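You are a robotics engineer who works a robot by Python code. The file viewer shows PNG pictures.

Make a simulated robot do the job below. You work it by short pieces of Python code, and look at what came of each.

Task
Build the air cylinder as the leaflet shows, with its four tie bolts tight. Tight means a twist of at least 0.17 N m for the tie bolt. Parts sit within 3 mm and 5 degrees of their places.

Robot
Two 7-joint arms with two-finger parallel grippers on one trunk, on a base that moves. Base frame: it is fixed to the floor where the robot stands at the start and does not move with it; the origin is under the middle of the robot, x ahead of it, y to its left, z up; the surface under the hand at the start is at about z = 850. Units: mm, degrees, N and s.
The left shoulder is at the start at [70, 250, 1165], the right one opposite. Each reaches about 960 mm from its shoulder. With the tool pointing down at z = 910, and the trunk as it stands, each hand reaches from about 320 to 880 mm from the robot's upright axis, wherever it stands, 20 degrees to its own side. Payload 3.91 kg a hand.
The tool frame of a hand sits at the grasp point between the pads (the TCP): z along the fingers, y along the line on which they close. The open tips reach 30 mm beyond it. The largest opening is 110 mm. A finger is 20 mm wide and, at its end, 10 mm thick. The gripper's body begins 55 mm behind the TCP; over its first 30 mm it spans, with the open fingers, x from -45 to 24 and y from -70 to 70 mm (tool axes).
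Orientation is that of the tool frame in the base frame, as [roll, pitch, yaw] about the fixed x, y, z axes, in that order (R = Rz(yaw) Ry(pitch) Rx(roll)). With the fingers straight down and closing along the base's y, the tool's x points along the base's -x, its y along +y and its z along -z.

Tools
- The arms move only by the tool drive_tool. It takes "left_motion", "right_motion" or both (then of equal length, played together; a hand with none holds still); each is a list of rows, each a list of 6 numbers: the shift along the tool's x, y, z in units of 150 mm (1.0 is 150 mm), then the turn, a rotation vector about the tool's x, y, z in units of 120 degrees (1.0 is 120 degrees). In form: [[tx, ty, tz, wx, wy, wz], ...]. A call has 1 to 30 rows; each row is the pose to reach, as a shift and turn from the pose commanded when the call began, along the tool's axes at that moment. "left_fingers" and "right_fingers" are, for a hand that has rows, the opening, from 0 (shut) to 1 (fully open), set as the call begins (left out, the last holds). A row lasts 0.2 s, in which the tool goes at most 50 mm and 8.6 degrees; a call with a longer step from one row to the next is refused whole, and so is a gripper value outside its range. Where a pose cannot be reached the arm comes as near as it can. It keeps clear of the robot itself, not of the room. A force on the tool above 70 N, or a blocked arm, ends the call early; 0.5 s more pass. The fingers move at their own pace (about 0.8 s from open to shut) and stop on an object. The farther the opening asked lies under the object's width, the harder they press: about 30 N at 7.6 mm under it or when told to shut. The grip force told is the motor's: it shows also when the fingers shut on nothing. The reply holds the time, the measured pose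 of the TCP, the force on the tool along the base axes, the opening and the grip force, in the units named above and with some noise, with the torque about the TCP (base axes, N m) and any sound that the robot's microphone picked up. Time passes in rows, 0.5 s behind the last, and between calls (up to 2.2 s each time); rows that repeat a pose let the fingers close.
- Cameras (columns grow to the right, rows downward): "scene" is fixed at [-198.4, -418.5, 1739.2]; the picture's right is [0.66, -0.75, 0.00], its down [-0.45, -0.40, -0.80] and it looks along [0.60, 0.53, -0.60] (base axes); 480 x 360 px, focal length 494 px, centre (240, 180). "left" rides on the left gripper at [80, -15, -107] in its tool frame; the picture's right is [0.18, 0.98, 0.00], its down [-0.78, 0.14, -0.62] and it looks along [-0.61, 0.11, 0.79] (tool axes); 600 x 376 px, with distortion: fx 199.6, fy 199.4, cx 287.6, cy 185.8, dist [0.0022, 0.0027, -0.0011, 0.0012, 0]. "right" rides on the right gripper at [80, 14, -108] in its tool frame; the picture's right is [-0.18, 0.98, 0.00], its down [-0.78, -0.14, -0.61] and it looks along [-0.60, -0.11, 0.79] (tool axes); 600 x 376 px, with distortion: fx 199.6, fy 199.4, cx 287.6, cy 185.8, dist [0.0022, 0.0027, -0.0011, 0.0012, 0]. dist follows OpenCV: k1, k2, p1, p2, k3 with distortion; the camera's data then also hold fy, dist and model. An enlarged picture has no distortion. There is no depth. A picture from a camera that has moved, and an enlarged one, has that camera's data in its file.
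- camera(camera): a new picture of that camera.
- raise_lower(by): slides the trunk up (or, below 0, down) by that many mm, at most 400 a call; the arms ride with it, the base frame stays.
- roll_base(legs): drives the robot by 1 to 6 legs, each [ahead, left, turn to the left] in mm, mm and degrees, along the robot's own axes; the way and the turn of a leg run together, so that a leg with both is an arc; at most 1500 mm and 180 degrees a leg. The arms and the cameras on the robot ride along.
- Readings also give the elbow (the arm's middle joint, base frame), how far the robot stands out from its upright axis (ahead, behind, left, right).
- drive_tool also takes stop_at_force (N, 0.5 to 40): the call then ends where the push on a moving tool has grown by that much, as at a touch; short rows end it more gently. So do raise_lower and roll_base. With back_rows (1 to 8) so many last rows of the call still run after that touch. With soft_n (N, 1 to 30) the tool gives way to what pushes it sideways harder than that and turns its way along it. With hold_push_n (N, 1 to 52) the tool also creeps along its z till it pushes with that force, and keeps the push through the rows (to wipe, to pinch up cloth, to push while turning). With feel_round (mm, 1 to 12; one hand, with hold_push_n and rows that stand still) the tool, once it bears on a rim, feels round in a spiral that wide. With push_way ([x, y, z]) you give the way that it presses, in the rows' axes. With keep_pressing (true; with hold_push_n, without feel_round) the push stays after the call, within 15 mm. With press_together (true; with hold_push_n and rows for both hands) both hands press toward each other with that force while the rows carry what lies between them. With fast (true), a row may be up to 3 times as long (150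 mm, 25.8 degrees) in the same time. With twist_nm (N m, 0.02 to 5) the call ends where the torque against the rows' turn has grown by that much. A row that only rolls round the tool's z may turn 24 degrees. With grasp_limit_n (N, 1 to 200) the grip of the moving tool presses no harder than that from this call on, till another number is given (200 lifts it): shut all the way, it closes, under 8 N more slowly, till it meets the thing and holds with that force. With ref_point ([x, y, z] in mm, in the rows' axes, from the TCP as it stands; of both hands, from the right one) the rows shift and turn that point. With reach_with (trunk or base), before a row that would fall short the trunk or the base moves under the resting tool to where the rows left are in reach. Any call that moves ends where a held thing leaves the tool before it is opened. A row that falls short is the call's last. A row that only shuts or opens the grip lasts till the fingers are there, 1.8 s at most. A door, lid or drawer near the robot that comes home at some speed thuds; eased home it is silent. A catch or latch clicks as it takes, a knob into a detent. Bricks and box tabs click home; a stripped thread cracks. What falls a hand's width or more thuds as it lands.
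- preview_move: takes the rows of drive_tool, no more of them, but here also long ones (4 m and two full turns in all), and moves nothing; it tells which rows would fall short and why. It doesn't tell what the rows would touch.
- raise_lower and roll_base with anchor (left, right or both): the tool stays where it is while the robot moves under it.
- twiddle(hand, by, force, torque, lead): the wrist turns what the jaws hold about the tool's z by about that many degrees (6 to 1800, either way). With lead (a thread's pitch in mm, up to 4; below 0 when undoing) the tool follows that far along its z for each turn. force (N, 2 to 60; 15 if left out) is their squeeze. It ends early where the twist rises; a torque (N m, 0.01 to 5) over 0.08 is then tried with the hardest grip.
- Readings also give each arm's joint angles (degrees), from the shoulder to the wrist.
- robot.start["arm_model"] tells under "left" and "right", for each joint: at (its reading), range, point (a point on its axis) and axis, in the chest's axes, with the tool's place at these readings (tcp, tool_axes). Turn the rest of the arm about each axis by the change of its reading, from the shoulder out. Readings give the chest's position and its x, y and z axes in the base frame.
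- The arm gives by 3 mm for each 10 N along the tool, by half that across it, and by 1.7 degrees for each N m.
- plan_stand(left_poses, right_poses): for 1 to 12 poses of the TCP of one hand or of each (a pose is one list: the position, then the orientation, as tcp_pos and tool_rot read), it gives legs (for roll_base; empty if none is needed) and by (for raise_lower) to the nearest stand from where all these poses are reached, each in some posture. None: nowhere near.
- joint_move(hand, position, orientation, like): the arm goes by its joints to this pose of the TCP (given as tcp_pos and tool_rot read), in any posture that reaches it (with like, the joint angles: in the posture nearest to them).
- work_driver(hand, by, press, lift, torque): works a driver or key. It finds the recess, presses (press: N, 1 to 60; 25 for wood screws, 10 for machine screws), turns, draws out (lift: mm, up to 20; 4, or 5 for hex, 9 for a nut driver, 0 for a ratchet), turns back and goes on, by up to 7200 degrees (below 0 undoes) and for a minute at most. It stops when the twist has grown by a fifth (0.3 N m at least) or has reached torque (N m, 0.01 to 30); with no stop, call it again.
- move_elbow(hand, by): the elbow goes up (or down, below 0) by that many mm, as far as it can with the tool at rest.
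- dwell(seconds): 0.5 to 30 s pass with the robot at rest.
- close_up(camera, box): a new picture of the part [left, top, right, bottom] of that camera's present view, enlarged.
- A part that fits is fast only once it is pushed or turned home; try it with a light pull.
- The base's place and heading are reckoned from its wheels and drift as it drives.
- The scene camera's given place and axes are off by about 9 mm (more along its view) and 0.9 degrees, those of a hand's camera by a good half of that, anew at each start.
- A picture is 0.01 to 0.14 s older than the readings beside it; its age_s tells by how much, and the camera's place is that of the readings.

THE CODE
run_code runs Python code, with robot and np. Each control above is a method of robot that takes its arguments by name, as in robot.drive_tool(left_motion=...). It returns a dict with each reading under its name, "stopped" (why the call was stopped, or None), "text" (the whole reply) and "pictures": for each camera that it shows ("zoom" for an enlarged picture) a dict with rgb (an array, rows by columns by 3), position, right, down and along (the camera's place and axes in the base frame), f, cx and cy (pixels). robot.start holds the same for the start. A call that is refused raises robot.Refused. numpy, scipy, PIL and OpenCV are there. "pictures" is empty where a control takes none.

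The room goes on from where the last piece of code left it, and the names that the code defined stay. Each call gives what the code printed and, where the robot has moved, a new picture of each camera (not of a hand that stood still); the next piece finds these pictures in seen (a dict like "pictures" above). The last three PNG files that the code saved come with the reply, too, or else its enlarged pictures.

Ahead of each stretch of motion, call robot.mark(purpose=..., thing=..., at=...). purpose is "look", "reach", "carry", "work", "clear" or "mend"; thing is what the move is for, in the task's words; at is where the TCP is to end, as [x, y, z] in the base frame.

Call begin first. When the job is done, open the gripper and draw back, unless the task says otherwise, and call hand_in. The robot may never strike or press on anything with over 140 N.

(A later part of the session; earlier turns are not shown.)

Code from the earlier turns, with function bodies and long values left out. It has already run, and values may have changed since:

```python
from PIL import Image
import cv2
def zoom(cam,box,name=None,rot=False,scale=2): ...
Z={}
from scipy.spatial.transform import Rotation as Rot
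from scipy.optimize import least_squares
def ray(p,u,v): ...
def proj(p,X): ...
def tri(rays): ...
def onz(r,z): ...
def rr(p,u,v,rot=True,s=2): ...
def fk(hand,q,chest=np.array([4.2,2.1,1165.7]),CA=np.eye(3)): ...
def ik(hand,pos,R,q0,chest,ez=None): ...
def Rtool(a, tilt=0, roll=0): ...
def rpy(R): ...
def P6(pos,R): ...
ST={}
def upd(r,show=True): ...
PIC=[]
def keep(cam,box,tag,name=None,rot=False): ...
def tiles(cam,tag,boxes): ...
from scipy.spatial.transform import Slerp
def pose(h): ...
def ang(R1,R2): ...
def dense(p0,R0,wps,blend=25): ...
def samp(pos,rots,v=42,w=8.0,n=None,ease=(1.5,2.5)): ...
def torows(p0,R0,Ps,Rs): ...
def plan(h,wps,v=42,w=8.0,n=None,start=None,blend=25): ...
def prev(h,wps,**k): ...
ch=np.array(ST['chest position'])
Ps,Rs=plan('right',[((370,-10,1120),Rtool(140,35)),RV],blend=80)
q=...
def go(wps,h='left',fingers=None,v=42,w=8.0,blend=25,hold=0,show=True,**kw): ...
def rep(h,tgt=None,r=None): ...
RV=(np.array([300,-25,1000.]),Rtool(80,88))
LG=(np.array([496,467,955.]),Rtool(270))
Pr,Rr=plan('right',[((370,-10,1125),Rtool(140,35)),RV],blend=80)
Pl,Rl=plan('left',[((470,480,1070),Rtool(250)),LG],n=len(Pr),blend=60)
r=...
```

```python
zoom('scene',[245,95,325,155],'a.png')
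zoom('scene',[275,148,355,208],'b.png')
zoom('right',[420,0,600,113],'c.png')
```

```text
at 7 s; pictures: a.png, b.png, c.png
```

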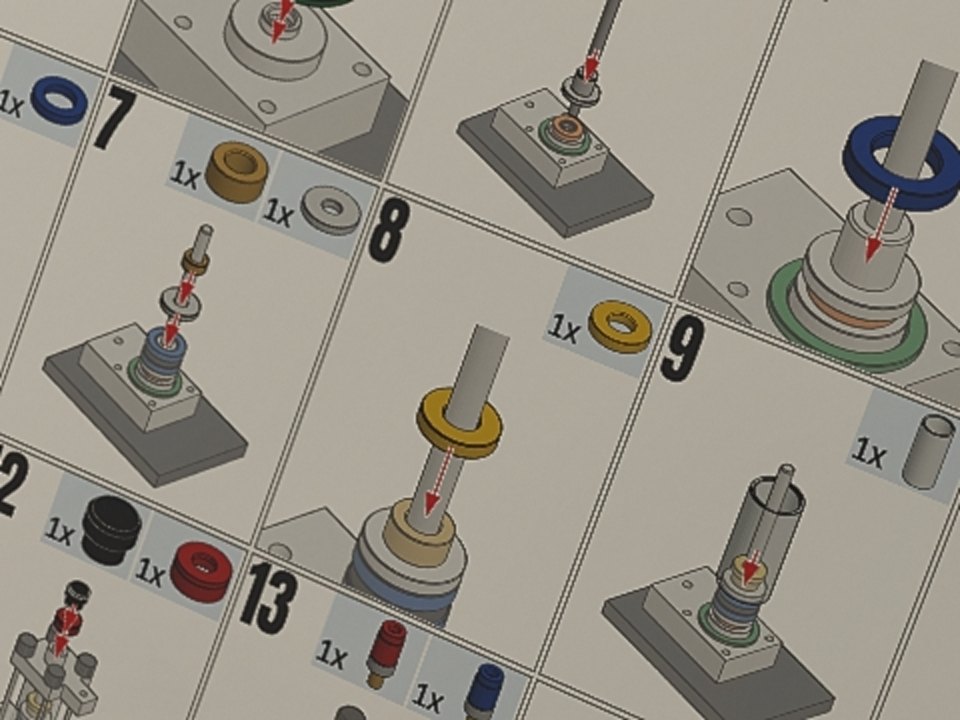

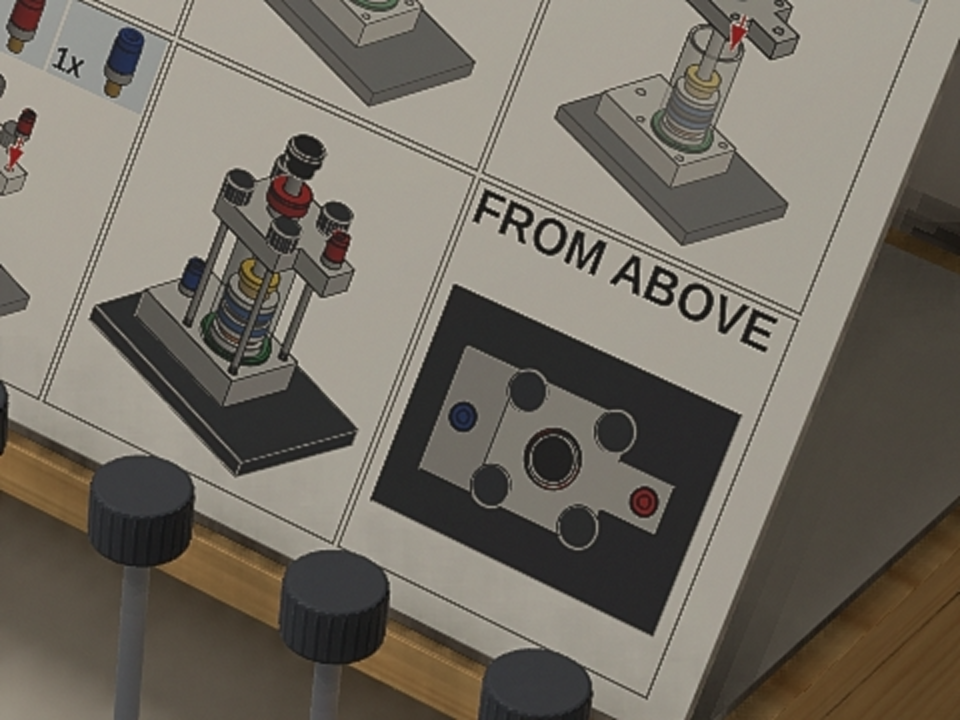

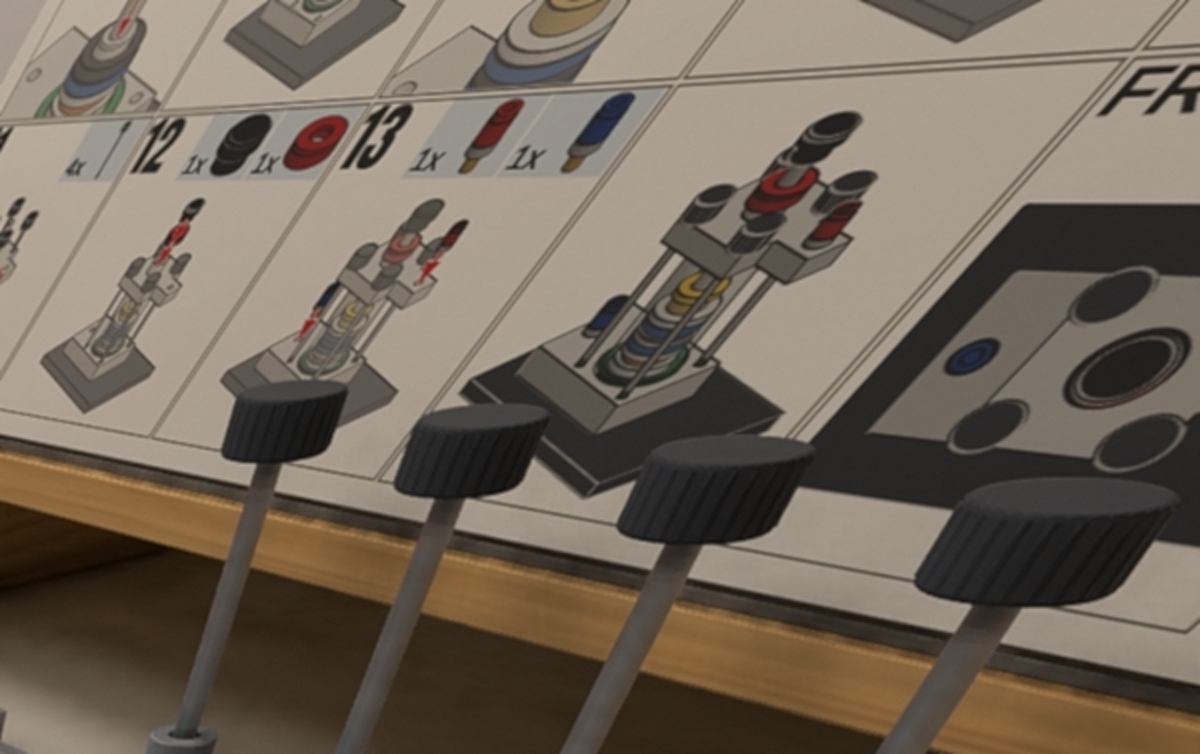

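```python
CAL={c:np.zeros(6) for c in ('left','right','scene')}   # shift (mm, camera axes), turn (deg)
NUI={}
def cal(p,d=None,nui=None):
    d=CAL[p['cam']] if d is None else d
    B=np.stack([p['right'],p['down'],p['along']],1); U,_,Vt=np.linalg.svd(B); B=U@Vt
    if nui is not None: d=d+nui
    q=dict(p); q['position']=p['position']+B@d[:3]; B=B@Rot.from_rotvec(np.radians(d[3:])).as_matrix()
    q['right'],q['down'],q['along']=B.T; return q
def full(cam):
    p=robot.camera(camera=cam)['pictures'][cam]; p['cam']=cam; return p
def zat(cam,X,tag=None,name=None,w=None,rot=False,store=True):
    p=full(cam); u,v=proj(cal(p),X); H,W=p['rgb'].shape[:2]
    w=w or W/6; h=w*H/W
    if (np.array(X)-p['position'])@p['along']<=0 or not(0<u<W and 0<v<H): return None
    l=np.clip(u-w/2,0,W-w); t=np.clip(v-h/2,0,H-h)
    z=zoom(cam,[float(l),float(t),float(l+w),float(t+h)],name,rot); z['cam']=cam; z['tag']=tag
    if store and tag: PIC.append(z)
    return z
def rays(p,uv):
    d=p['along']+((uv[:,0]-p['cx'])/p['f'])[:,None]*p['right']+((uv[:,1]-p['cy'])/p['f'])[:,None]*p['down']
    return d/np.linalg.norm(d,axis=1)[:,None]
APX={'green':(495,467,865),'orange':(495,396,866),'black':(495,262,867),'yellow':(495,194,866),'red':(560,462,862),'brass':(549,378,862),'blue1':(510,72,865),'blue2':(496,8,867),
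 'washer':(553,174,864),'knob':(584,117,872),'bluefit':(563,67,885),'redfit':(563,10,885),'cap':(601,295,880),'fix':(368,262,888),'rod':(610,468,885),'rodtop':(610,468,1015),'tube':(611,390,860),'tubetop':(611,390,935),
 'bolt1':(632,194,975),'bolt2':(632,144,975),'bolt3':(632,94,975),'bolt4':(632,44,975)}
for k,X in APX.items():
    for cam in ('left','right','scene'):
        z=zat(cam,X,'B')
        if z is not None: Z[cam+'_B_'+k]=z
print([k for k in Z if k.startswith('left_B')])
def sheet(ims,name,cols=3):
    ims=[cv2.resize(i,(600,int(600*i.shape[0]/i.shape[1]))) if i.shape[1]!=600 else i for i in ims]
    h=max(i.shape[0] for i in ims); rows=(len(ims)+cols-1)//cols
    S=np.zeros((rows*h,cols*600,3),np.uint8)
    for j,i in enumerate(ims): S[(j//cols)*h:(j//cols)*h+i.shape[0],(j%cols)*600:(j%cols)*600+600]=i
    Image.fromarray(S).save(name)
sheet([Z['left_B_'+k]['rgb'] for k in ('green','orange','red','brass','rod','tube')],'a.png')
sheet([Z['right_B_'+k]['rgb'] for k in ('green','fix','cap','washer','blue1','rodtop')],'b.png')
print({a:b for a,b in Z['left_B_green'].items() if a!='rgb'})
```

```text
['left_B_green', 'left_B_orange', 'left_B_red', 'left_B_brass', 'left_B_rod', 'left_B_tube']
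{'position': array([ 509.3,  385.5, 1066.3]), 'right': array([-0.98, -0.18, -0.  ]), 'down': array([-0.14,  0.78,  0.61]), 'along': array([-0.11,  0.6 , -0.79]), 'f': 1198.6, 'cx': 301.3, 'cy': 519.2, 'age_s': 0.043, 'cam': 'left', 'tag': 'B'}
at 7 s; pictures: a.png, b.png
```

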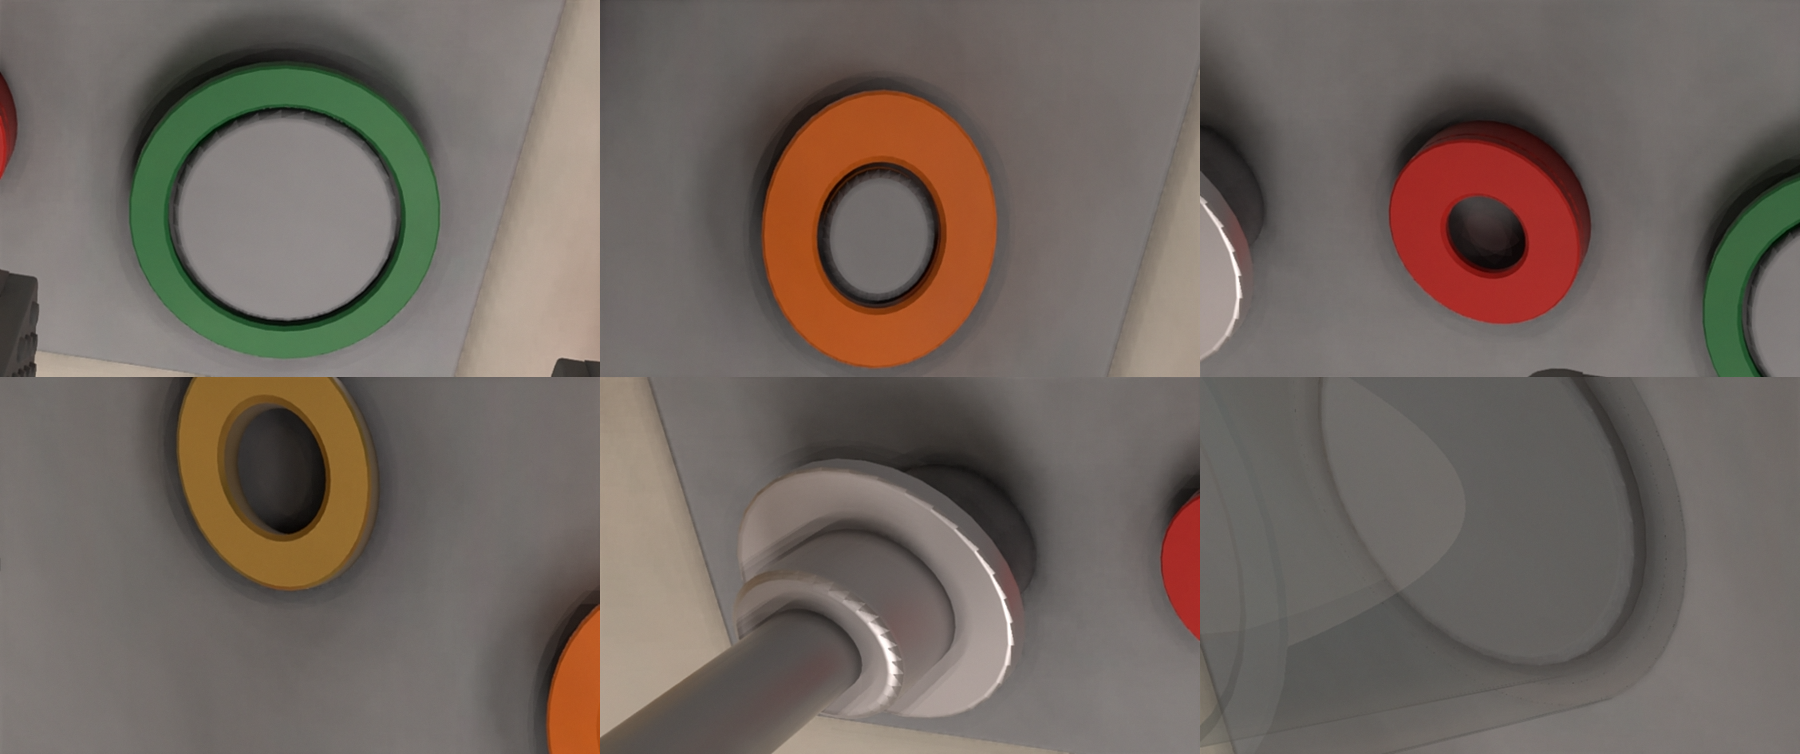

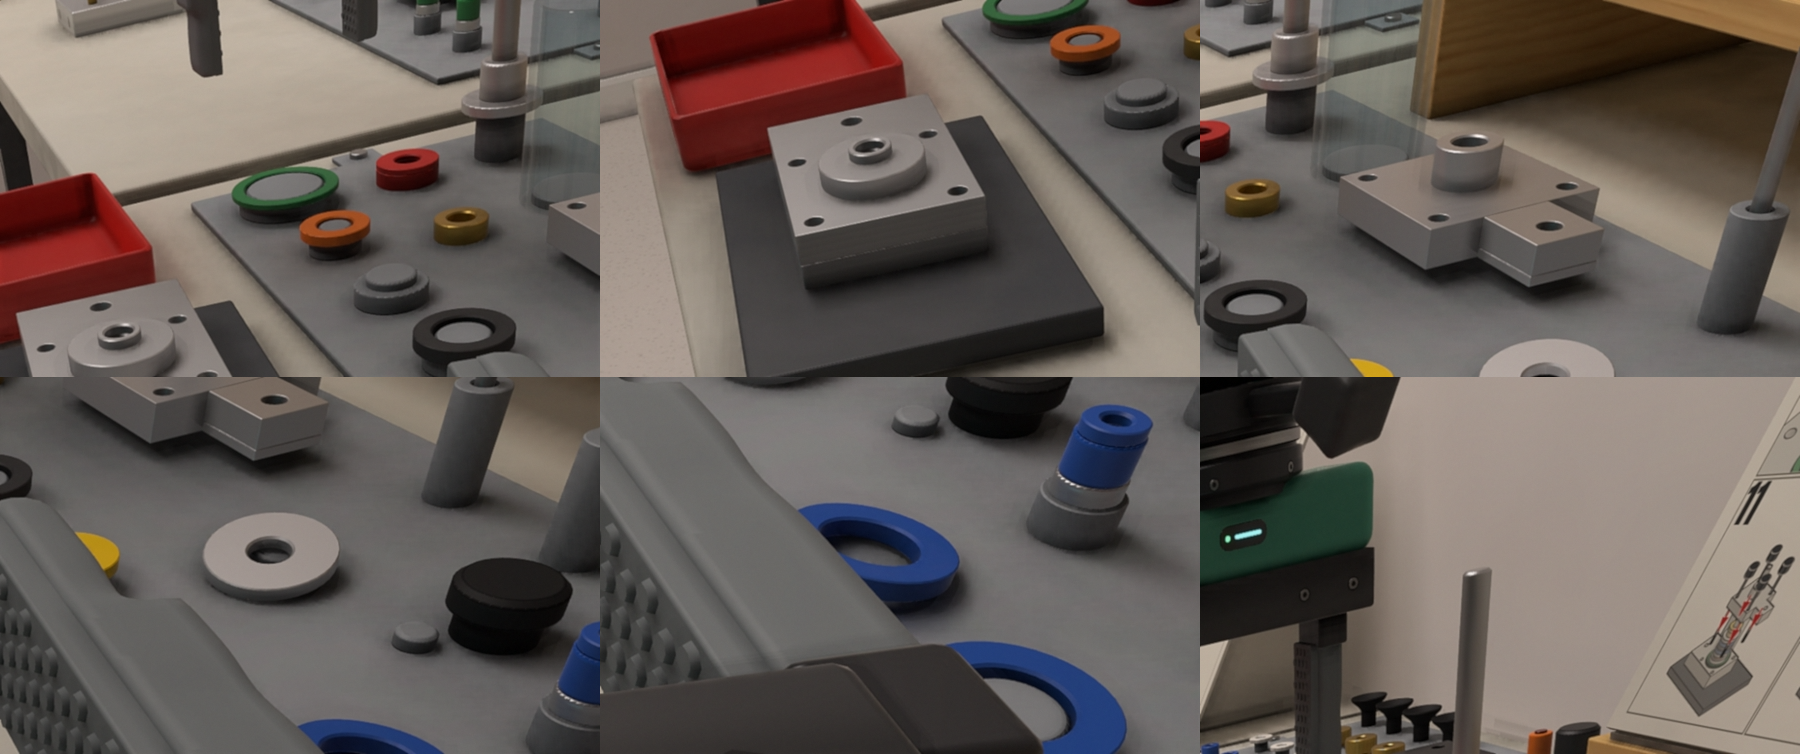

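```python
from scipy.ndimage import map_coordinates, gaussian_filter, gaussian_filter1d
HUE={'green':(50,85),'orange':(6,16),'yellow':(18,30),'red':(-6,5),'brass':(14,26),'blue2':(100,125),'blue1':(100,125)}
def blob(p,k,X,r):
    q=cal(p); u,v=proj(q,X); H,W=p['rgb'].shape[:2]
    dep=(np.array(X)-q['position'])@q['along']
    if dep<=0 or not(0<u<W and 0<v<H): return None
    hsv=cv2.cvtColor(cv2.GaussianBlur(p['rgb'],(0,0),1),cv2.COLOR_RGB2HSV).astype(int); h=hsv[...,0]; h=np.where(h>160,h-180,h)
    m=((h>=HUE[k][0])&(h<=HUE[k][1])&(hsv[...,1]>(70 if k=='green' else 120))&(hsv[...,2]>25)).astype(np.uint8)
    cs,_=cv2.findContours(m,cv2.RETR_EXTERNAL,cv2.CHAIN_APPROX_NONE); best=None
    s=p['f']/dep
    for c in cs:
        A=cv2.contourArea(c)
        if A<0.25*np.pi*(r*s)**2 or A>1.8*np.pi*(r*s)**2: continue
        c2=c[:,0]
        if c2[:,0].min()<2 or c2[:,1].min()<2 or c2[:,0].max()>W-3 or c2[:,1].max()>H-3: continue
        if A<0.96*cv2.contourArea(cv2.convexHull(c)): continue
        M=cv2.moments(c); cu,cv=M['m10']/A*np.sign(M['m00']),M['m01']/A*np.sign(M['m00'])
        e=np.hypot(cu-u,cv-v)/s
        if e<25 and (best is None or e<best[0]): best=(e,np.array([cu,cv]),c2.astype(float))
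    return best
def frame(m):
    n=np.array([m.get('nx',0),m.get('ny',0),1.]); n/=np.linalg.norm(n)
    e1=np.cross([0,1,0],n); e1/=np.linalg.norm(e1); return np.stack([e1,np.cross(n,e1),n],1)
def resid(m,q,uv):
    # mm-scaled residual of picture points against the outline of a cylinder (top centre x,y,z; radius r; height h) 
    F=frame(m); c=np.array([m['x'],m['y'],m['z']]); o=F.T@(q['position']-c); d=rays(q,uv)@F
    a=o[:2]+d[:,:2]*((0-o[2])/d[:,2])[:,None]; h=m.get('h',0)
    if h>0:
        b=o[:2]+d[:,:2]*((-h-o[2])/d[:,2])[:,None]; ab=b-a
        t=np.clip(-(a*ab).sum(1)/((ab*ab).sum(1)+1e-12),0,1); a=a+t[:,None]*ab
    rr_=np.linalg.norm(a,axis=1); nrm=a/rr_[:,None]
    tang=np.c_[-nrm[:,1],nrm[:,0],np.zeros(len(a))]
    N=np.cross(tang,d); N/=np.linalg.norm(N,axis=1)[:,None]
    return (rr_-m['r'])*np.abs((N[:,:2]*nrm).sum(1))
MOD={'green':dict(x=495,y=467,z=866,r=25,h=3),'orange':dict(x=495,y=396,z=867,r=15,h=4),'yellow':dict(x=495,y=194,z=867,r=14,h=4),'red':dict(x=560,y=462,z=865,r=14,h=9),'brass':dict(x=549,y=378,z=863,r=10.5,h=8),'blue2':dict(x=496,y=8,z=867,r=19,h=5)}
OBS=[]; got=set()
for i,p in enumerate(PIC):
    for k,m in MOD.items():
        if (p['cam'],p['tag'],k) in got: continue
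        b=blob(p,k,(m['x'],m['y'],m['z']),m['r'])
        if b is not None:
            got.add((p['cam'],p['tag'],k)); c=b[2]; c=c[np.linspace(0,len(c)-1,60).astype(int)]
            n=c-b[1]; c=c+0.5*n/np.linalg.norm(n,axis=1)[:,None]
            OBS.append((k,p,c))
print(sorted(got))
SIG={'left':(3,.3),'right':(3,.3),'scene':(6,.6)}
def ba(OBS,MOD,free,cams=('left','right','scene'),nuis=True,extra=None,verbose=True,sp=.25,sr=.06,w=0.35):
    keys=[(k,a) for k in MOD for a in free.get(k,free.get('*','')).split() if a in MOD[k] and any(o[0]==k for o in OBS)]
    tags=sorted({(o[1]['cam'],o[1]['tag']) for o in OBS if o[1]['cam']!='scene'}) if nuis else []
    x0=np.r_[[MOD[k][a] for k,a in keys],np.concatenate([CAL[c] for c in cams]) if cams else [],np.concatenate([NUI.get(t,np.zeros(6)) for t in tags]) if tags else []]
    def unpack(x):
        M={k:dict(m) for k,m in MOD.items()}
        for j,(k,a) in enumerate(keys): M[k][a]=x[j]
        C=dict(CAL); j=len(keys)
        for c in cams: C[c]=x[j:j+6]; j+=6
        N={}
        for t in tags: N[t]=x[j:j+6]; j+=6
        return M,C,N
    def f(x,parts=False):
        M,C,N=unpack(x); R=[]
        for k,p,uv in OBS:
            q=cal(p,C[p['cam']],N.get((p['cam'],p['tag'])))
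            m=M[k]; s=q['f']/np.linalg.norm(np.array([m['x'],m['y'],m['z']])-q['position'])
            R.append(resid(m,q,uv)*(1 if parts else min(s,4)*w*np.sqrt(30/len(uv))))
        if parts: return R
        R=[np.sign(r)*np.sqrt(2*0.3**2*(np.sqrt(1+(r/0.3)**2)-1)) for r in R]
        for c in cams: R.append(C[c]/np.repeat(SIG[c],3)*0.3)
        for t in tags: R.append(N[t]/np.repeat((sp,sr),3)*0.3)
        if extra: R.append(np.array(extra(M,C)))
        return np.concatenate(R)
    s=least_squares(f,x0,x_scale='jac',max_nfev=40)
    M,C,N=unpack(s.x)
    for k in M: MOD[k].update(M[k])
    CAL.update(C); NUI.update(N)
    if verbose:
        for k in MOD:
            if any(kk==k for kk,a in keys): print(k,{a:round(float(b),3 if a[0]=='n' else 2) for a,b in MOD[k].items() if not isinstance(b,str)})
        for c in cams: print(c,CAL[c])
        for t in tags: print(t,N[t])
        print(' '.join(f"{o[0]}/{o[1]['cam'][0]}{o[1]['tag']}:{np.mean(r):.2f}±{np.std(r):.2f}" for o,r in zip(OBS,f(s.x,True))))
    return s
s=ba(OBS,MOD,{'*':'x y z r h'})
```

```text
[('left', 'A', 'green'), ('left', 'A', 'orange'), ('left', 'A', 'red'), ('left', 'A', 'yellow'), ('left', 'B', 'green'), ('left', 'B', 'orange'), ('left', 'B', 'red'), ('right', 'A', 'blue2'), ('right', 'A', 'brass'), ('right', 'A', 'green'), ('right', 'A', 'orange'), ('right', 'A', 'red'), ('right', 'A', 'yellow'), ('right', 'B', 'brass'), ('right', 'B', 'green'), ('right', 'B', 'orange'), ('right', 'B', 'red'), ('scene', 'A', 'blue2'), ('scene', 'A', 'brass'), ('scene', 'A', 'green'), ('scene', 'A', 'orange'), ('scene', 'A', 'red'), ('scene', 'A', 'yellow'), ('scene', 'B', 'blue2'), ('scene', 'B', 'brass'), ('scene', 'B', 'green'), ('scene', 'B', 'orange'), ('scene', 'B', 'red'), ('scene', 'B', 'yellow')]
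green {'x': 494.79, 'y': 472.59, 'z': 865.31, 'r': 26.68, 'h': 2.24}
orange {'x': 495.19, 'y': 402.79, 'z': 868.05, 'r': 15.9, 'h': 5.17}
yellow {'x': 496.81, 'y': 202.32, 'z': 868.69, 'r': 14.99, 'h': 4.87}
red {'x': 557.9, 'y': 468.08, 'z': 865.56, 'r': 15.33, 'h': 9.93}
brass {'x': 548.93, 'y': 385.75, 'z': 863.51, 'r': 11.34, 'h': 8.22}
blue2 {'x': 498.17, 'y': 17.23, 'z': 868.1, 'r': 20.29, 'h': -6839.35}
left [ 1.34 -4.12  5.34 -0.47  0.15  0.02]
right [ 5.89  2.69 -1.87  0.17 -0.01 -0.12]
scene [ -1.98 -19.93  -8.02  -0.23   0.15  -0.08]
('left', 'A') [-0.02 -0.02  0.02  0.01 -0.01 -0.  ]
('left', 'B') [ 0.03 -0.01  0.01 -0.03  0.02  0.01]
('right', 'A') [ 0.03  0.01 -0.01  0.   -0.01 -0.01]
('right', 'B') [0.01 0.01 0.   0.   0.01 0.01]
yellow/lA:0.04±0.12 green/lA:0.09±0.12 orange/lA:-0.07±0.33 red/lA:0.05±0.16 blue2/rA:-0.34±0.29 yellow/rA:0.07±0.12 orange/rA:-0.08±0.12 red/rA:0.00±0.16 brass/rA:0.14±0.21 green/rA:0.00±0.10 green/sA:0.06±0.16 orange/sA:-0.09±0.19 red/sA:-0.14±0.16 brass/sA:-0.11±0.19 yellow/sA:-0.06±0.17 blue2/sA:0.45±0.80 green/lB:-0.05±0.07 green/rB:-0.06±0.30 orange/rB:0.24±0.43 red/rB:-0.15±0.29 brass/rB:-0.02±0.14 green/sB:0.05±0.16 orange/sB:-0.07±0.17 red/sB:-0.13±0.19 brass/sB:-0.01±0.19 orange/lB:0.05±0.07 yellow/sB:-0.06±0.18 red/lB:0.07±0.11 blue2/sB:0.41±0.75
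at 7 s; pictures: none, as the robot has not moved
```

```python
MOD['blue2']['h']=6
def T2W(h,x): p,R=pose(h); return p+np.asarray(x,float)@R.T
def mark(im,q,Xs,col=(255,0,0),s=1,r=2):
    for u,v in np.atleast_2d(proj(q,Xs)): cv2.circle(im,(int(round(((u+.5)*s-.5)*16)),int(round(((v+.5)*s-.5)*16))),r*16,col,-1,cv2.LINE_AA,4)
    return im
def big(p,s=2): return cv2.resize(p['rgb'],None,fx=s,fy=s,interpolation=cv2.INTER_CUBIC)
o=63.9/2
tips=np.array([[sx*10,sy*o,30] for sy in (-1,1) for sx in (-1,1)])
for nm,sy in (('a.png',-1),('b.png',1)):
    z=zat('left',T2W('left',[0,sy*o,22]),'B'); Z['tipB%d'%sy]=z
    Image.fromarray(mark(big(z),cal(z),T2W('left',tips),s=2)).save(nm)
z=zat('right',T2W('left',[0,0,-10]),'B'); Z['rtipB']=z
Image.fromarray(mark(big(z),cal(z),T2W('left',tips),s=2)).save('c.png')
```

```text
at 7 s; pictures: a.png, b.png, c.png
```

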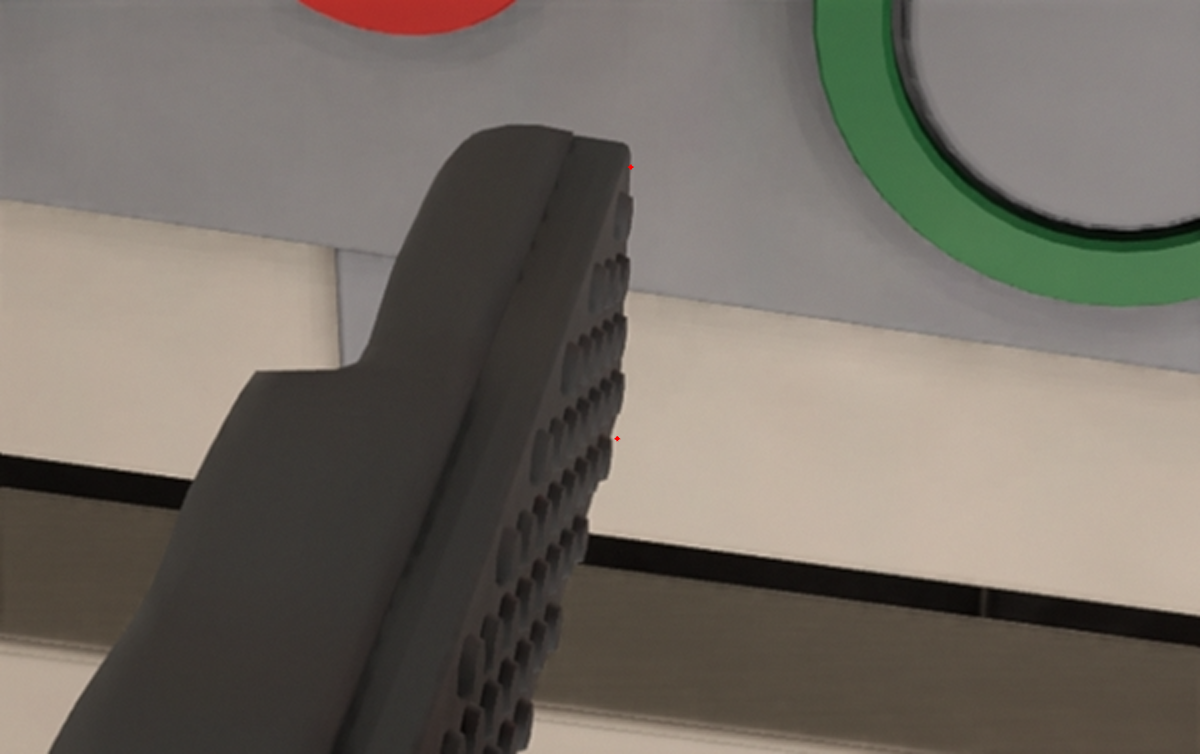

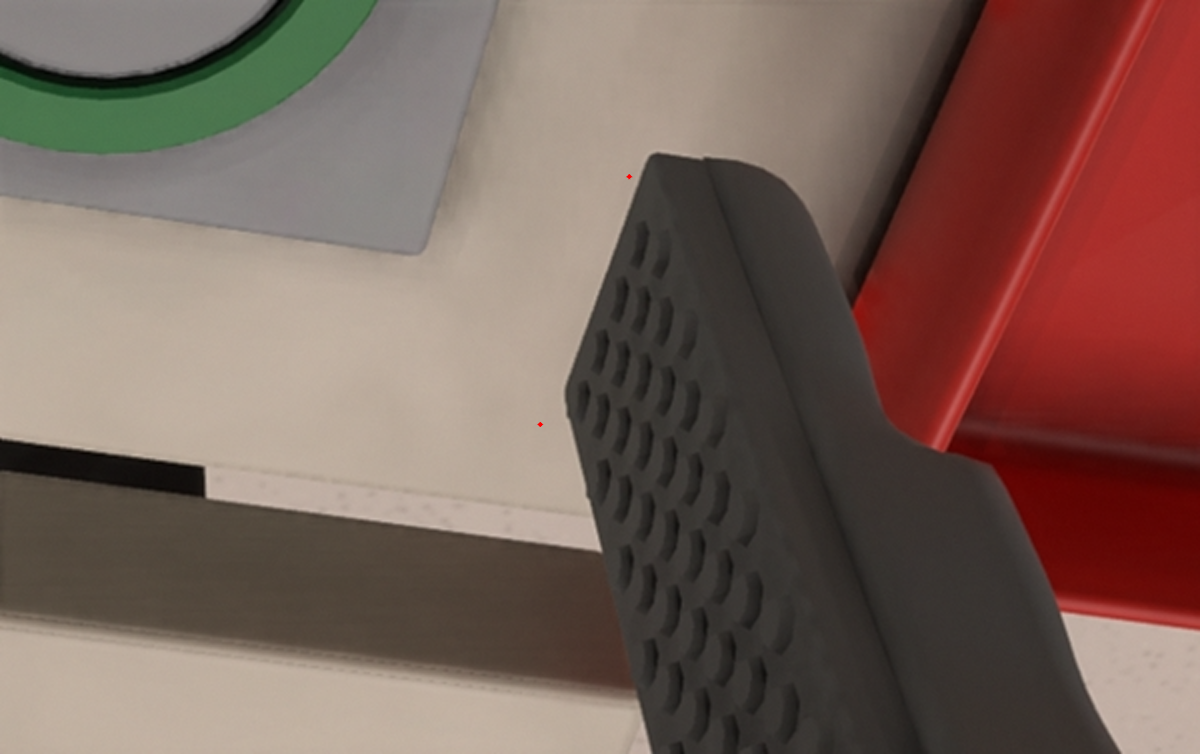

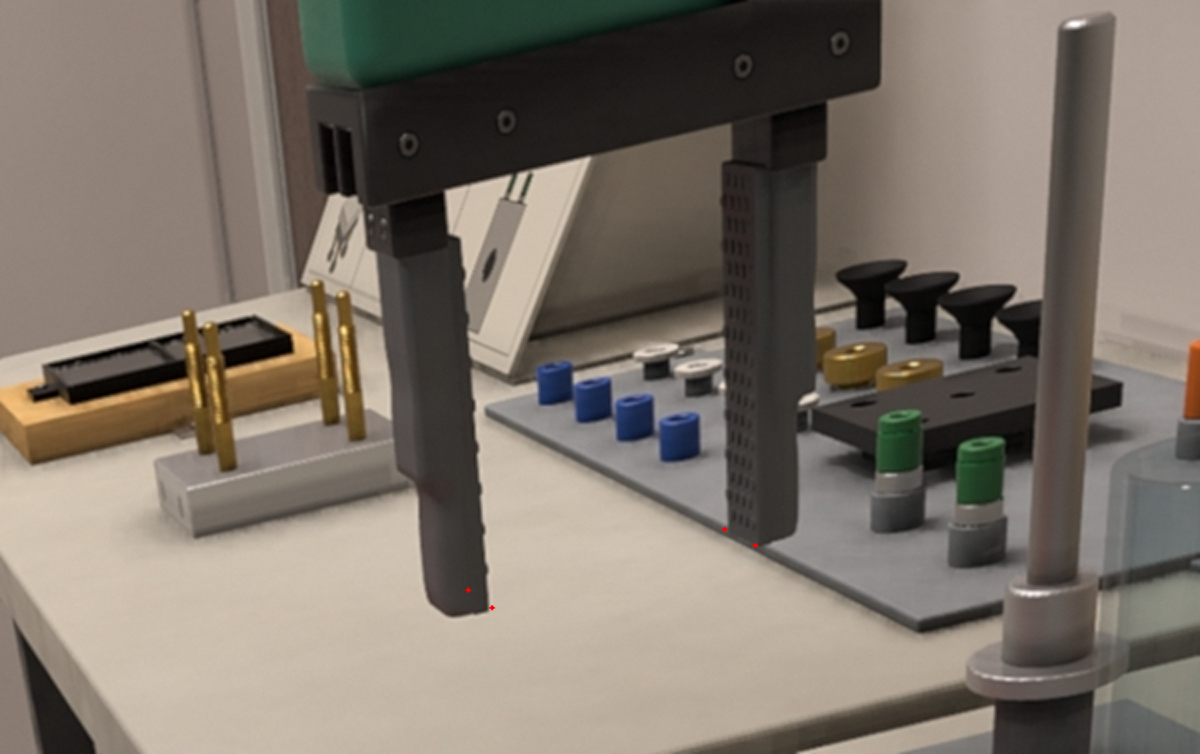

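```python
def outline(m,q,n=72):
    F=frame(m); c=np.array([m['x'],m['y'],m['z']]); o=F.T@(q['position']-c)
    th=np.linspace(0,2*np.pi,n,endpoint=False); e=np.c_[np.cos(th),np.sin(th),np.zeros(n)]; t=np.c_[-np.sin(th),np.cos(th),np.zeros(n)]
    near=(e[:,:2]@o[:2])>m['r']
    P=e*m['r']; 
    if o[2]>0: P[near,2]=-m.get('h',0)
    else: P[~near,2]=-m.get('h',0)
    W=lambda X: c+X@F.T
    uv=proj(q,W(P)); tt=proj(q,W(P+t*.1))-uv; ee=proj(q,W(P+e*.1))-uv
    N=np.c_[-tt[:,1],tt[:,0]]; N/=np.linalg.norm(N,axis=1)[:,None]; N*=np.sign((N*ee).sum(1))[:,None]
    return uv,N,near,th
def feat(p,kind):
    im=p['rgb'].astype(float); L=im.mean(2)
    if kind=='chroma': return (im.max(2)-im.min(2))/(L+25)*100      # high inside
    if kind=='dark': return -np.log(L+10)*100
    if kind=='light': return np.log(L+10)*100
    if kind=='grey': return -(im.max(2)-im.min(2))/(L+25)*100
def edges(m,p,kind,wmm=1.0,n=72,side=None,minfrac=.45,nui=None,thr=3.0,keepf=None):
    q=cal(p,None,NUI.get((p['cam'],p.get('tag')))); c=np.array([m['x'],m['y'],m['z']])
    if (c-q['position'])@q['along']<10: return None
    uv,N,near,th=outline(m,q,n); H,W=p['rgb'].shape[:2]
    s=q['f']/((c-q['position'])@q['along']); w=max(2.5,wmm*s)
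    ok=(uv[:,0]>w+3)&(uv[:,0]<W-w-4)&(uv[:,1]>w+3)&(uv[:,1]<H-w-4)
    if side=='near': ok&=near
    if side=='far': ok&=~near
    if keepf is not None: ok&=keepf(uv,th)
    if ok.sum()<minfrac*n: return None
    uv,N=uv[ok],N[ok]; ts=np.arange(-w-2,w+2.01,.25)
    S=uv[:,None,:]+ts[None,:,None]*N[:,None,:]
    if kind=='any':
        G=0
        for ch in range(3):
            pr=map_coordinates(gaussian_filter(np.log(p['rgb'][...,ch].astype(float)+10)*100,.7),[S[...,1],S[...,0]],order=1,mode='nearest'); G=G+gaussian_filter1d(pr,2,axis=1,order=1)**2
        G=np.sqrt(G/3)*4
    else:
        pr=map_coordinates(gaussian_filter(feat(p,kind),.7),[S[...,1],S[...,0]],order=1,mode='nearest')
        G=-gaussian_filter1d(pr,2,axis=1,order=1)*4
    G=G[:,8:-8]; ts=ts[8:-8]; j=G.argmax(1); g=G.max(1)
    good=(j>0)&(j<len(ts)-1)&(g>max(thr,.3*np.median(g)))
    if good.sum()<minfrac*n: return None
    return (uv+ts[j][:,None]*N)[good]
def draw(p,ms=(),pts=(),s=2,col=(255,0,255)):
    im=big(p,s) if s!=1 else p['rgb'].copy(); q=cal(p,None,NUI.get((p['cam'],p.get('tag'))))
    for m in ms:
        uv=outline(m,q,90)[0]
        for u,v in uv: cv2.circle(im,(int(((u+.5)*s-.5)*16),int(((v+.5)*s-.5)*16)),12,(0,255,255),-1,cv2.LINE_AA,4)
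    for uv in pts:
        if uv is None: continue
        for u,v in uv: cv2.circle(im,(int(((u+.5)*s-.5)*16),int(((v+.5)*s-.5)*16)),14,col,-1,cv2.LINE_AA,4)
    return im
def rb(p,u,v,rot=False,s=2): return rr(cal(p),u,v,rot,s)
for k in ('sfix','lfix'): Z[k]['cam']={'s':'scene','l':'left'}[k[0]]
H={'port':((308,181),(279,299),(251,121)),'hFL':((488,184),(446,156),(328,133)),'hFR':((651,306),(821,248),(357,190)),'hNR':((456,436),(945,683),(214,221)),'hNL':((294,308),(527,569),(196,162)),'bore':((469,263),(735,395),(271,148))}
for k,(a,b,c) in H.items():
    X,e=tri([rb(Z['sfix'],*a),rb(Z['lfix'],*b,True),rb(Z['right_B_fix'],*c,s=1)]); print(k,X,np.array(e))
    MOD[k]=dict(x=X[0],y=X[1],z=X[2],r={'port':4.2,'bore':5.7}.get(k,3.5))
ims=[]
for p in (Z['sfix'],Z['lfix'],Z['right_B_fix']):
    E=[edges(MOD[k],p,'dark',1.0,36) for k in H]; ims.append(draw(p,[],E))
for n_,i in zip('abc',ims): Image.fromarray(i).save(n_+'.png')
```

```text
port [370.13 329.91 886.25] [0.22 0.41 0.35]
hFL [394.52 300.51 886.58] [0.15 0.16 0.1 ]
hFR [391.57 248.65 886.65] [0.12 0.17 0.23]
hNR [339.75 251.66 886.59] [0.3  0.23 0.29]
hNL [342.57 303.52 886.49] [0.25 0.44 0.45]
bore [367.58 276.15 897.88] [0.87 0.35 0.84]
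at 7 s; pictures: a.png, b.png, c.png
```

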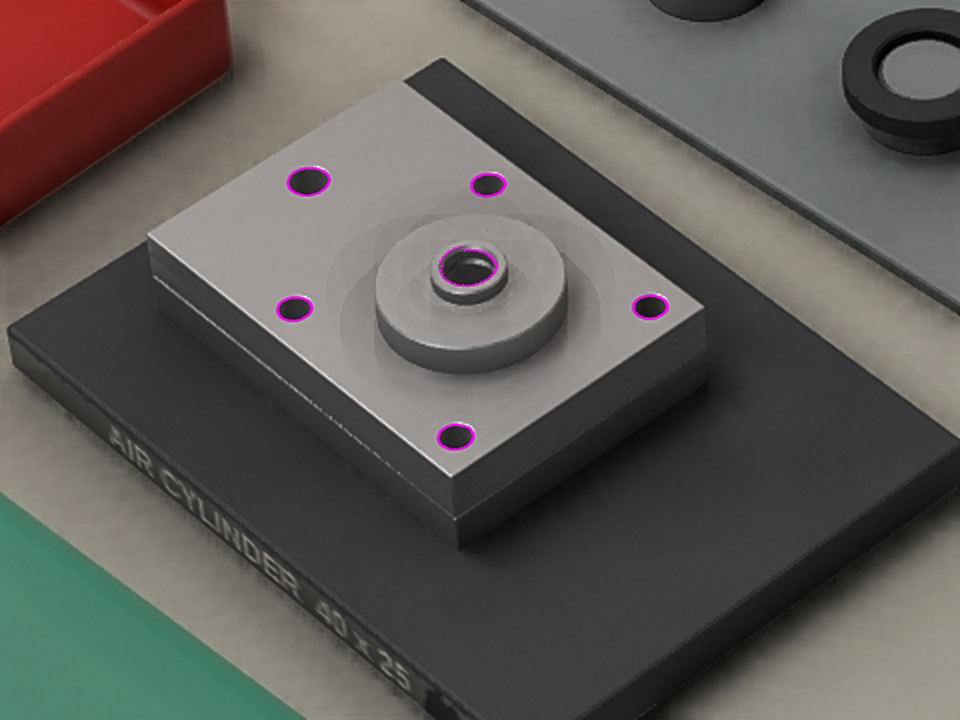

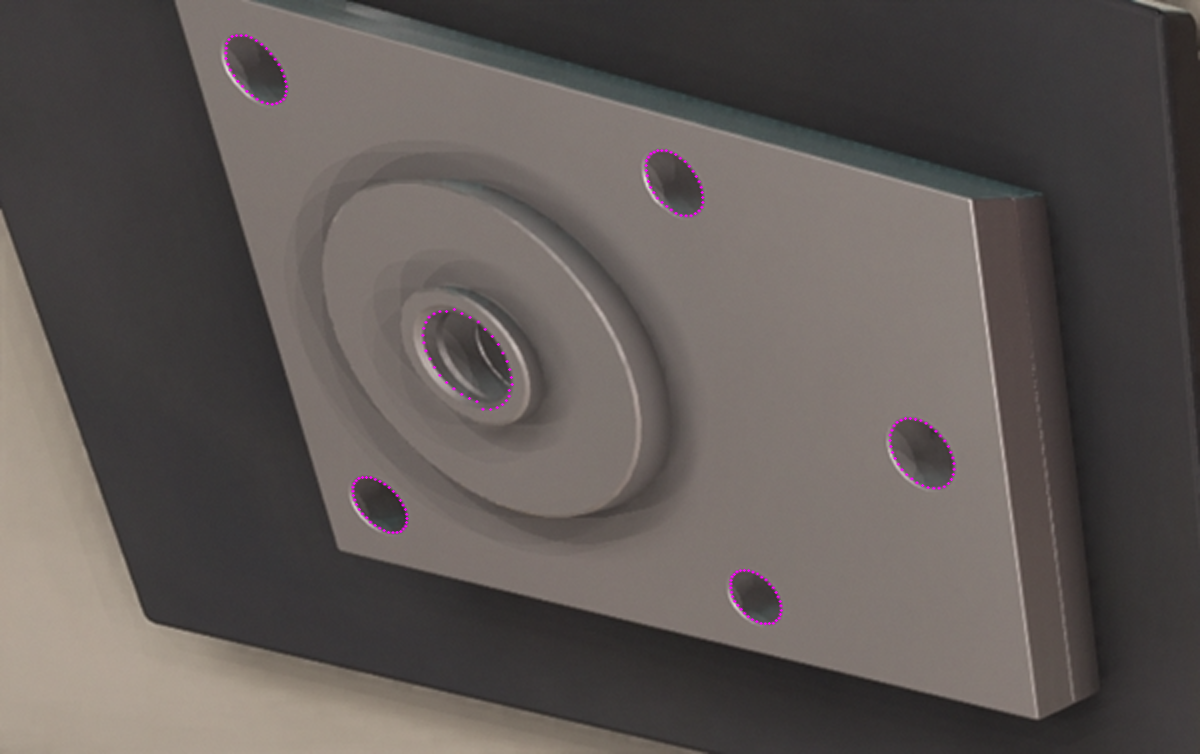

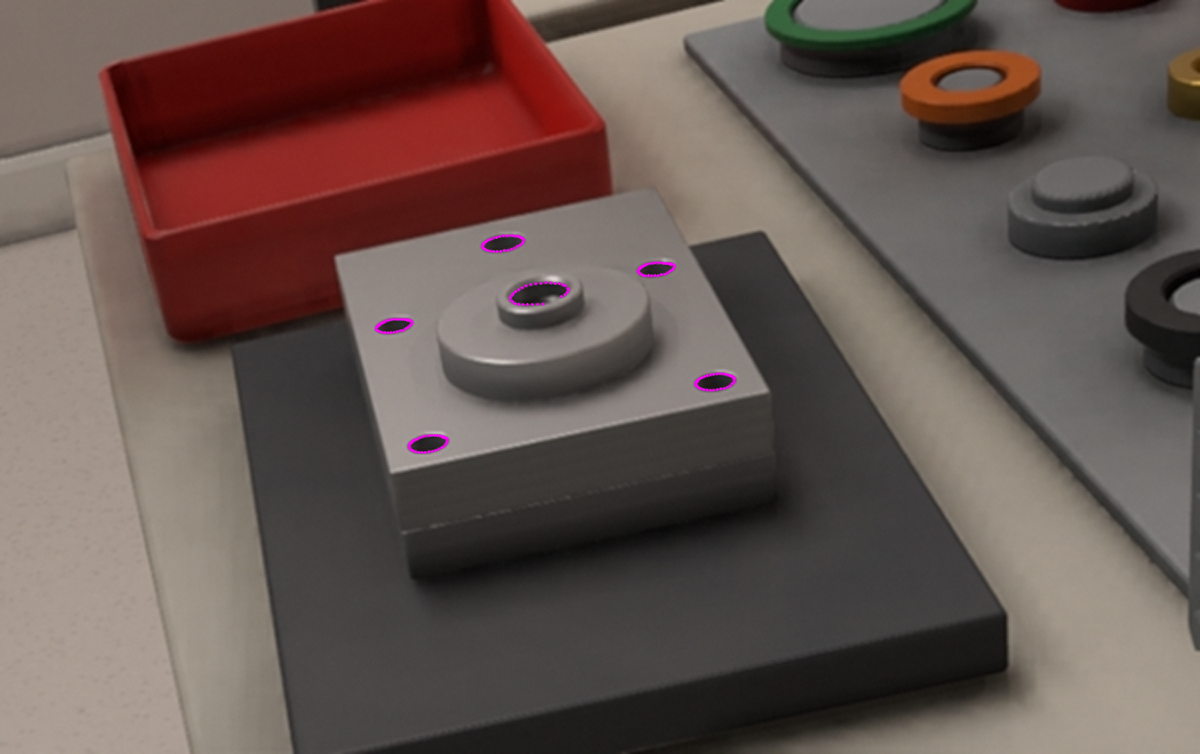

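```python
KIND={k:'chroma' for k in ('green','orange','yellow','red','brass','blue2','blue1')}; KIND.update({k:'dark' for k in ('port','hFL','hFR','hNR','hNL','cFL','cFR','cNR','cNL','cEar')})
Z['s4']['cam']='scene'; Z['s4']['tag']='A'
CH={'cFL':((441,260),None),'cFR':((607,350),(368,186)),'cNR':((460,458),(238,217)),'cNL':((293,364),(167,178)),'cEar':((627,455),(349,226))}
for k,(a,c) in CH.items():
    if c: X,e=tri([rb(Z['s4'],*a),rb(Z['right_B_cap'],*c,s=1)]); print(k,X,np.array(e)); zc=X[2]
for k,(a,c) in CH.items():
    X=onz(rb(Z['s4'],*a),zc); MOD[k]=dict(x=X[0],y=X[1],z=X[2],r=4.1 if k=='cEar' else 3.4)
SKIP={('right','B','yellow'),('right','B','blue2'),('left','A','brass'),('left','B','brass'),('right','B','cFL'),('left','A','cFL'),('left','A','cNL'),('right','B','blue1')}
def collect(pics,keys,wmm=.8):
    best={}
    for p in pics:
        for k in keys:
            key=(p['cam'],p['tag'],k)
            if key in SKIP: continue
            n=72 if MOD[k]['r']>6 else 36
            E=edges(MOD[k],p,KIND[k],wmm,n,minfrac=.8)
            if E is None: continue
            r=resid(MOD[k],cal(p),E)
            if np.median(np.abs(r))>.6*wmm: continue
            if key not in best or len(E)>len(best[key][2]): best[key]=(k,p,E)
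    return list(best.values())
REF=['green','orange','yellow','red','brass','blue2','port','hFL','hFR','hNR','hNL','cFL','cFR','cNR','cNL','cEar']
TB=pose('left')
TIP=[(Z['tipB-1'],(10,-o-.4,30),(629,144),TB),(Z['tipB1'],(10,o+.4,30),(652,151),TB),(Z['tipB1'],(-10,o+.4,30),(562,394),TB),
     (Z['rtipB'],(10,o+.4,30),(487,611),TB),(Z['rtipB'],(10,-o-.4,30),(758,546),TB),(Z['rtipB'],(-10,-o-.4,30),(727,530),TB)]
def tipres(M,C,wt=1.0):
    R=[]
    for p,x,uv,(tp,tR) in TIP:
        q=cal(p,C[p['cam']]); X=tp+tR@np.array(x); d=(X-q['position'])@q['along']
        R+=list((proj(q,X)-((np.array(uv)+.5)/2-.5))*d/q['f']*wt)
    return R
for it in range(2):
    OBS=collect(PIC,REF)
    s=ba(OBS,MOD,{'*':'x y z r h'},extra=tipres,verbose=it==1)
print(np.array(tipres(MOD,CAL)))
```

```text
cFR [627.63 283.34 878.19] [0.34 0.34]
cNR [575.18 282.89 878.56] [0.15 0.15]
cNL [575.18 335.48 877.69] [0.02 0.02]
cEar [601.43 254.98 878.39] [0.14 0.14]
green {'x': 495.14, 'y': 473.79, 'z': 866.94, 'r': 26.57, 'h': 1.66}
orange {'x': 495.37, 'y': 404.27, 'z': 868.97, 'r': 15.78, 'h': 4.37}
yellow {'x': 496.04, 'y': 204.83, 'z': 869.04, 'r': 14.6, 'h': 5.02}
red {'x': 557.95, 'y': 468.98, 'z': 866.95, 'r': 15.29, 'h': 9.67}
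brass {'x': 554.73, 'y': 393.72, 'z': 857.42, 'r': 11.71, 'h': 8.24}
port {'x': 370.66, 'y': 332.02, 'z': 887.14, 'r': 4.26}
hFL {'x': 394.64, 'y': 302.69, 'z': 887.09, 'r': 3.45}
hFR {'x': 391.45, 'y': 251.16, 'z': 887.08, 'r': 3.4}
hNR {'x': 339.93, 'y': 254.32, 'z': 887.26, 'r': 3.44}
hNL {'x': 343.17, 'y': 305.83, 'z': 887.19, 'r': 3.46}
cFL {'x': 313.36, 'y': 51.92, 'z': 1210.5, 'r': 2.25}
cFR {'x': 953.81, 'y': 563.25, 'z': 530.19, 'r': 4.99}
cNR {'x': 574.11, 'y': 284.58, 'z': 878.89, 'r': 3.54}
cNL {'x': 574.17, 'y': 336.44, 'z': 878.65, 'r': 3.54}
cEar {'x': 599.96, 'y': 256.95, 'z': 878.8, 'r': 4.17}
left [-0.   -2.85  5.6  -0.57  0.3   0.35]
right [4.47 1.11 4.1  0.38 0.07 0.2 ]
scene [ -3.06 -13.44   1.45   0.05   0.13   0.24]
('left', 'A') [ 0.08 -0.14  0.03  0.02  0.    0.05]
('left', 'B') [-0.05 -0.03 -0.09 -0.02  0.02 -0.05]
('right', 'B') [ 0.02 -0.03 -0.02  0.06  0.01  0.01]
hNR/lA:0.07±0.07 port/lA:0.07±0.07 hNL/lA:0.10±0.05 hFL/lA:0.06±0.05 hFR/lA:0.08±0.07 yellow/lA:0.06±0.10 cNR/lA:0.06±0.07 cEar/lA:0.04±0.10 green/lA:0.07±0.07 orange/lA:-0.01±0.18 red/lA:-0.04±0.07 green/sA:0.01±0.11 orange/sA:-0.05±0.22 red/sA:-0.07±0.10 brass/sA:-0.03±0.09 port/sA:-0.01±0.08 hFL/sA:-0.00±0.08 hFR/sA:-0.01±0.07 hNR/sA:0.01±0.08 hNL/sA:-0.02±0.06 cFL/sA:-0.00±0.05 cFR/sA:-0.02±0.13 cNR/sA:0.00±0.07 cNL/sA:0.04±0.09 cEar/sA:0.00±0.09 yellow/sA:-0.03±0.18 green/lB:-0.04±0.09 port/rB:-0.14±0.08 hFL/rB:-0.15±0.09 hNL/rB:-0.16±0.07 cNL/rB:-0.11±0.08 green/sB:0.01±0.11 orange/sB:-0.06±0.20 red/sB:-0.06±0.09 brass/sB:0.03±0.09 orange/lB:0.03±0.08 hFR/rB:-0.11±0.09 cNL/sB:0.02±0.07 yellow/sB:-0.04±0.18 hFR/sB:0.00±0.07 cFR/sB:-0.00±0.13 cNR/sB:0.00±0.07 cEar/sB:0.02±0.09 cEar/rB:-0.11±0.07 red/lB:0.04±0.11 cFL/sB:-0.00±0.06 cNR/rB:-0.12±0.06 hNR/rB:-0.12±0.09 port/sB:-0.01±0.08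 hFL/sB:0.01±0.07 hNR/sB:-0.00±0.08 hNL/sB:-0.00±0.06
[ 0.38 -0.11 -0.21 -0.08 -0.21  0.4   0.45 -0.01 -0.15  0.01 -0.29  0.06]
at 7 s; pictures: none, as the robot has not moved
```

```python
MOD['cFL'].update(x=626,y=337,z=878.8,r=3.5); MOD['cFR'].update(x=626,y=285,z=878.8,r=3.5); MOD['brass'].update(x=548.9,y=387.3,z=864.5,r=11.3,h=8)
MOD['blue2'].update(x=497,y=21,z=869,r=19.7,h=5)
OB0=[]; got=set()
for p in PIC:
    for k in ('green','orange','yellow','red','brass','blue2'):
        m=MOD[k]
        if (p['cam'],p['tag'],k) in got or (p['cam'],p['tag'],k) in SKIP: continue
        b=blob(p,k,(m['x'],m['y'],m['z']),m['r'])
        if b is not None:
            got.add((p['cam'],p['tag'],k)); c=b[2]; c=c[np.linspace(0,len(c)-1,40).astype(int)]
            n=c-b[1]; OB0.append((k,p,c+0.5*n/np.linalg.norm(n,axis=1)[:,None]))
def ex(M,C):
    return tipres(M,C)+[(M[k]['z']-M['cNR']['z'])*2 for k in ('cFL','cFR','cNL','cEar')]+[(M['blue2']['h']-5)*.3]+[(M[k]['z']-M['hNR']['z'])*2 for k in ('hFL','hFR','hNL','port')]
s=ba(OB0+[o_ for o_ in OBS if o_[0][0] in 'hcp'],MOD,{'*':'x y z r h'},extra=ex,verbose=False,sp=.4,sr=.15)
for it in range(2):
    OBS=collect(PIC,REF,1.0)
    s=ba(OBS,MOD,{'*':'x y z r h'},extra=ex,verbose=it==1,sp=.4,sr=.15)
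print(np.array(tipres(MOD,CAL)))
```

```text
green {'x': 494.85, 'y': 474.49, 'z': 866.96, 'r': 26.51, 'h': 1.92}
orange {'x': 495.22, 'y': 404.99, 'z': 868.91, 'r': 15.76, 'h': 4.55}
yellow {'x': 971.36, 'y': 625.93, 'z': 270.47, 'r': 24.4, 'h': 8.96}
red {'x': 557.41, 'y': 469.41, 'z': 867.85, 'r': 15.18, 'h': 10.0}
brass {'x': 1092.36, 'y': 968.18, 'z': 224.89, 'r': 20.06, 'h': 14.31}
blue2 {'x': 392.21, 'y': -43.66, 'z': 1001.64, 'r': 16.28, 'h': 5.0}
port {'x': 565.51, 'y': 587.13, 'z': 591.71, 'r': 5.72}
hFL {'x': 597.97, 'y': 547.88, 'z': 591.71, 'r': 4.65}
hFR {'x': 593.77, 'y': 478.62, 'z': 591.71, 'r': 4.59}
hNR {'x': 524.26, 'y': 482.52, 'z': 591.71, 'r': 4.64}
hNL {'x': 528.52, 'y': 551.74, 'z': 591.71, 'r': 4.65}
cFL {'x': -195.91, 'y': -407.18, 'z': 1741.87, 'r': 0.02}
cFR {'x': -195.9, 'y': -407.42, 'z': 1741.87, 'r': 0.02}
cNR {'x': -196.15, 'y': -407.43, 'z': 1741.87, 'r': 0.02}
cNL {'x': -196.15, 'y': -407.18, 'z': 1741.87, 'r': 0.02}
cEar {'x': -196.03, 'y': -407.56, 'z': 1741.87, 'r': 0.02}
left [ 0.24 -2.95  6.02 -0.62  0.23  0.21]
right [ 4.25 -2.06  2.53  0.03  0.16  0.08]
scene [-6.78 -7.86 -0.78  0.32  0.25 -0.03]
('left', 'B') [-0.   -0.05  0.   -0.13  0.08 -0.04]
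green/sA:0.05±0.12 orange/sA:-0.03±0.21 red/sA:-0.05±0.07 brass/sA:-0.05±0.14 port/sA:-0.01±0.12 hFL/sA:-0.01±0.10 hFR/sA:-0.00±0.08 hNR/sA:-0.00±0.08 hNL/sA:-0.01±0.08 cFL/sA:-0.00±0.00 cFR/sA:-0.00±0.00 cNR/sA:-0.00±0.00 cNL/sA:0.00±0.00 cEar/sA:-0.00±0.00 yellow/sA:-0.01±0.34 blue2/sA:0.00±0.11 green/lB:-0.02±0.10 green/sB:0.05±0.13 orange/sB:-0.05±0.18 red/sB:-0.03±0.07 brass/sB:0.05±0.14 orange/lB:0.02±0.08 cNL/sB:-0.00±0.00 yellow/sB:-0.01±0.30 hFR/sB:-0.00±0.08 cFR/sB:0.00±0.00 cNR/sB:-0.00±0.00 cEar/sB:-0.00±0.00 red/lB:0.01±0.14 cFL/sB:-0.00±0.00 blue2/sB:-0.01±0.12 port/sB:-0.01±0.12 hFL/sB:0.00±0.09 hNR/sB:-0.00±0.09 hNL/sB:0.01±0.07
[ 0.29 -0.29 -0.12 -0.11 -0.17  0.4   0.43 -0.07 -0.14  0.07 -0.25 -0.02]
at 7 s; pictures: none, as the robot has not moved
```

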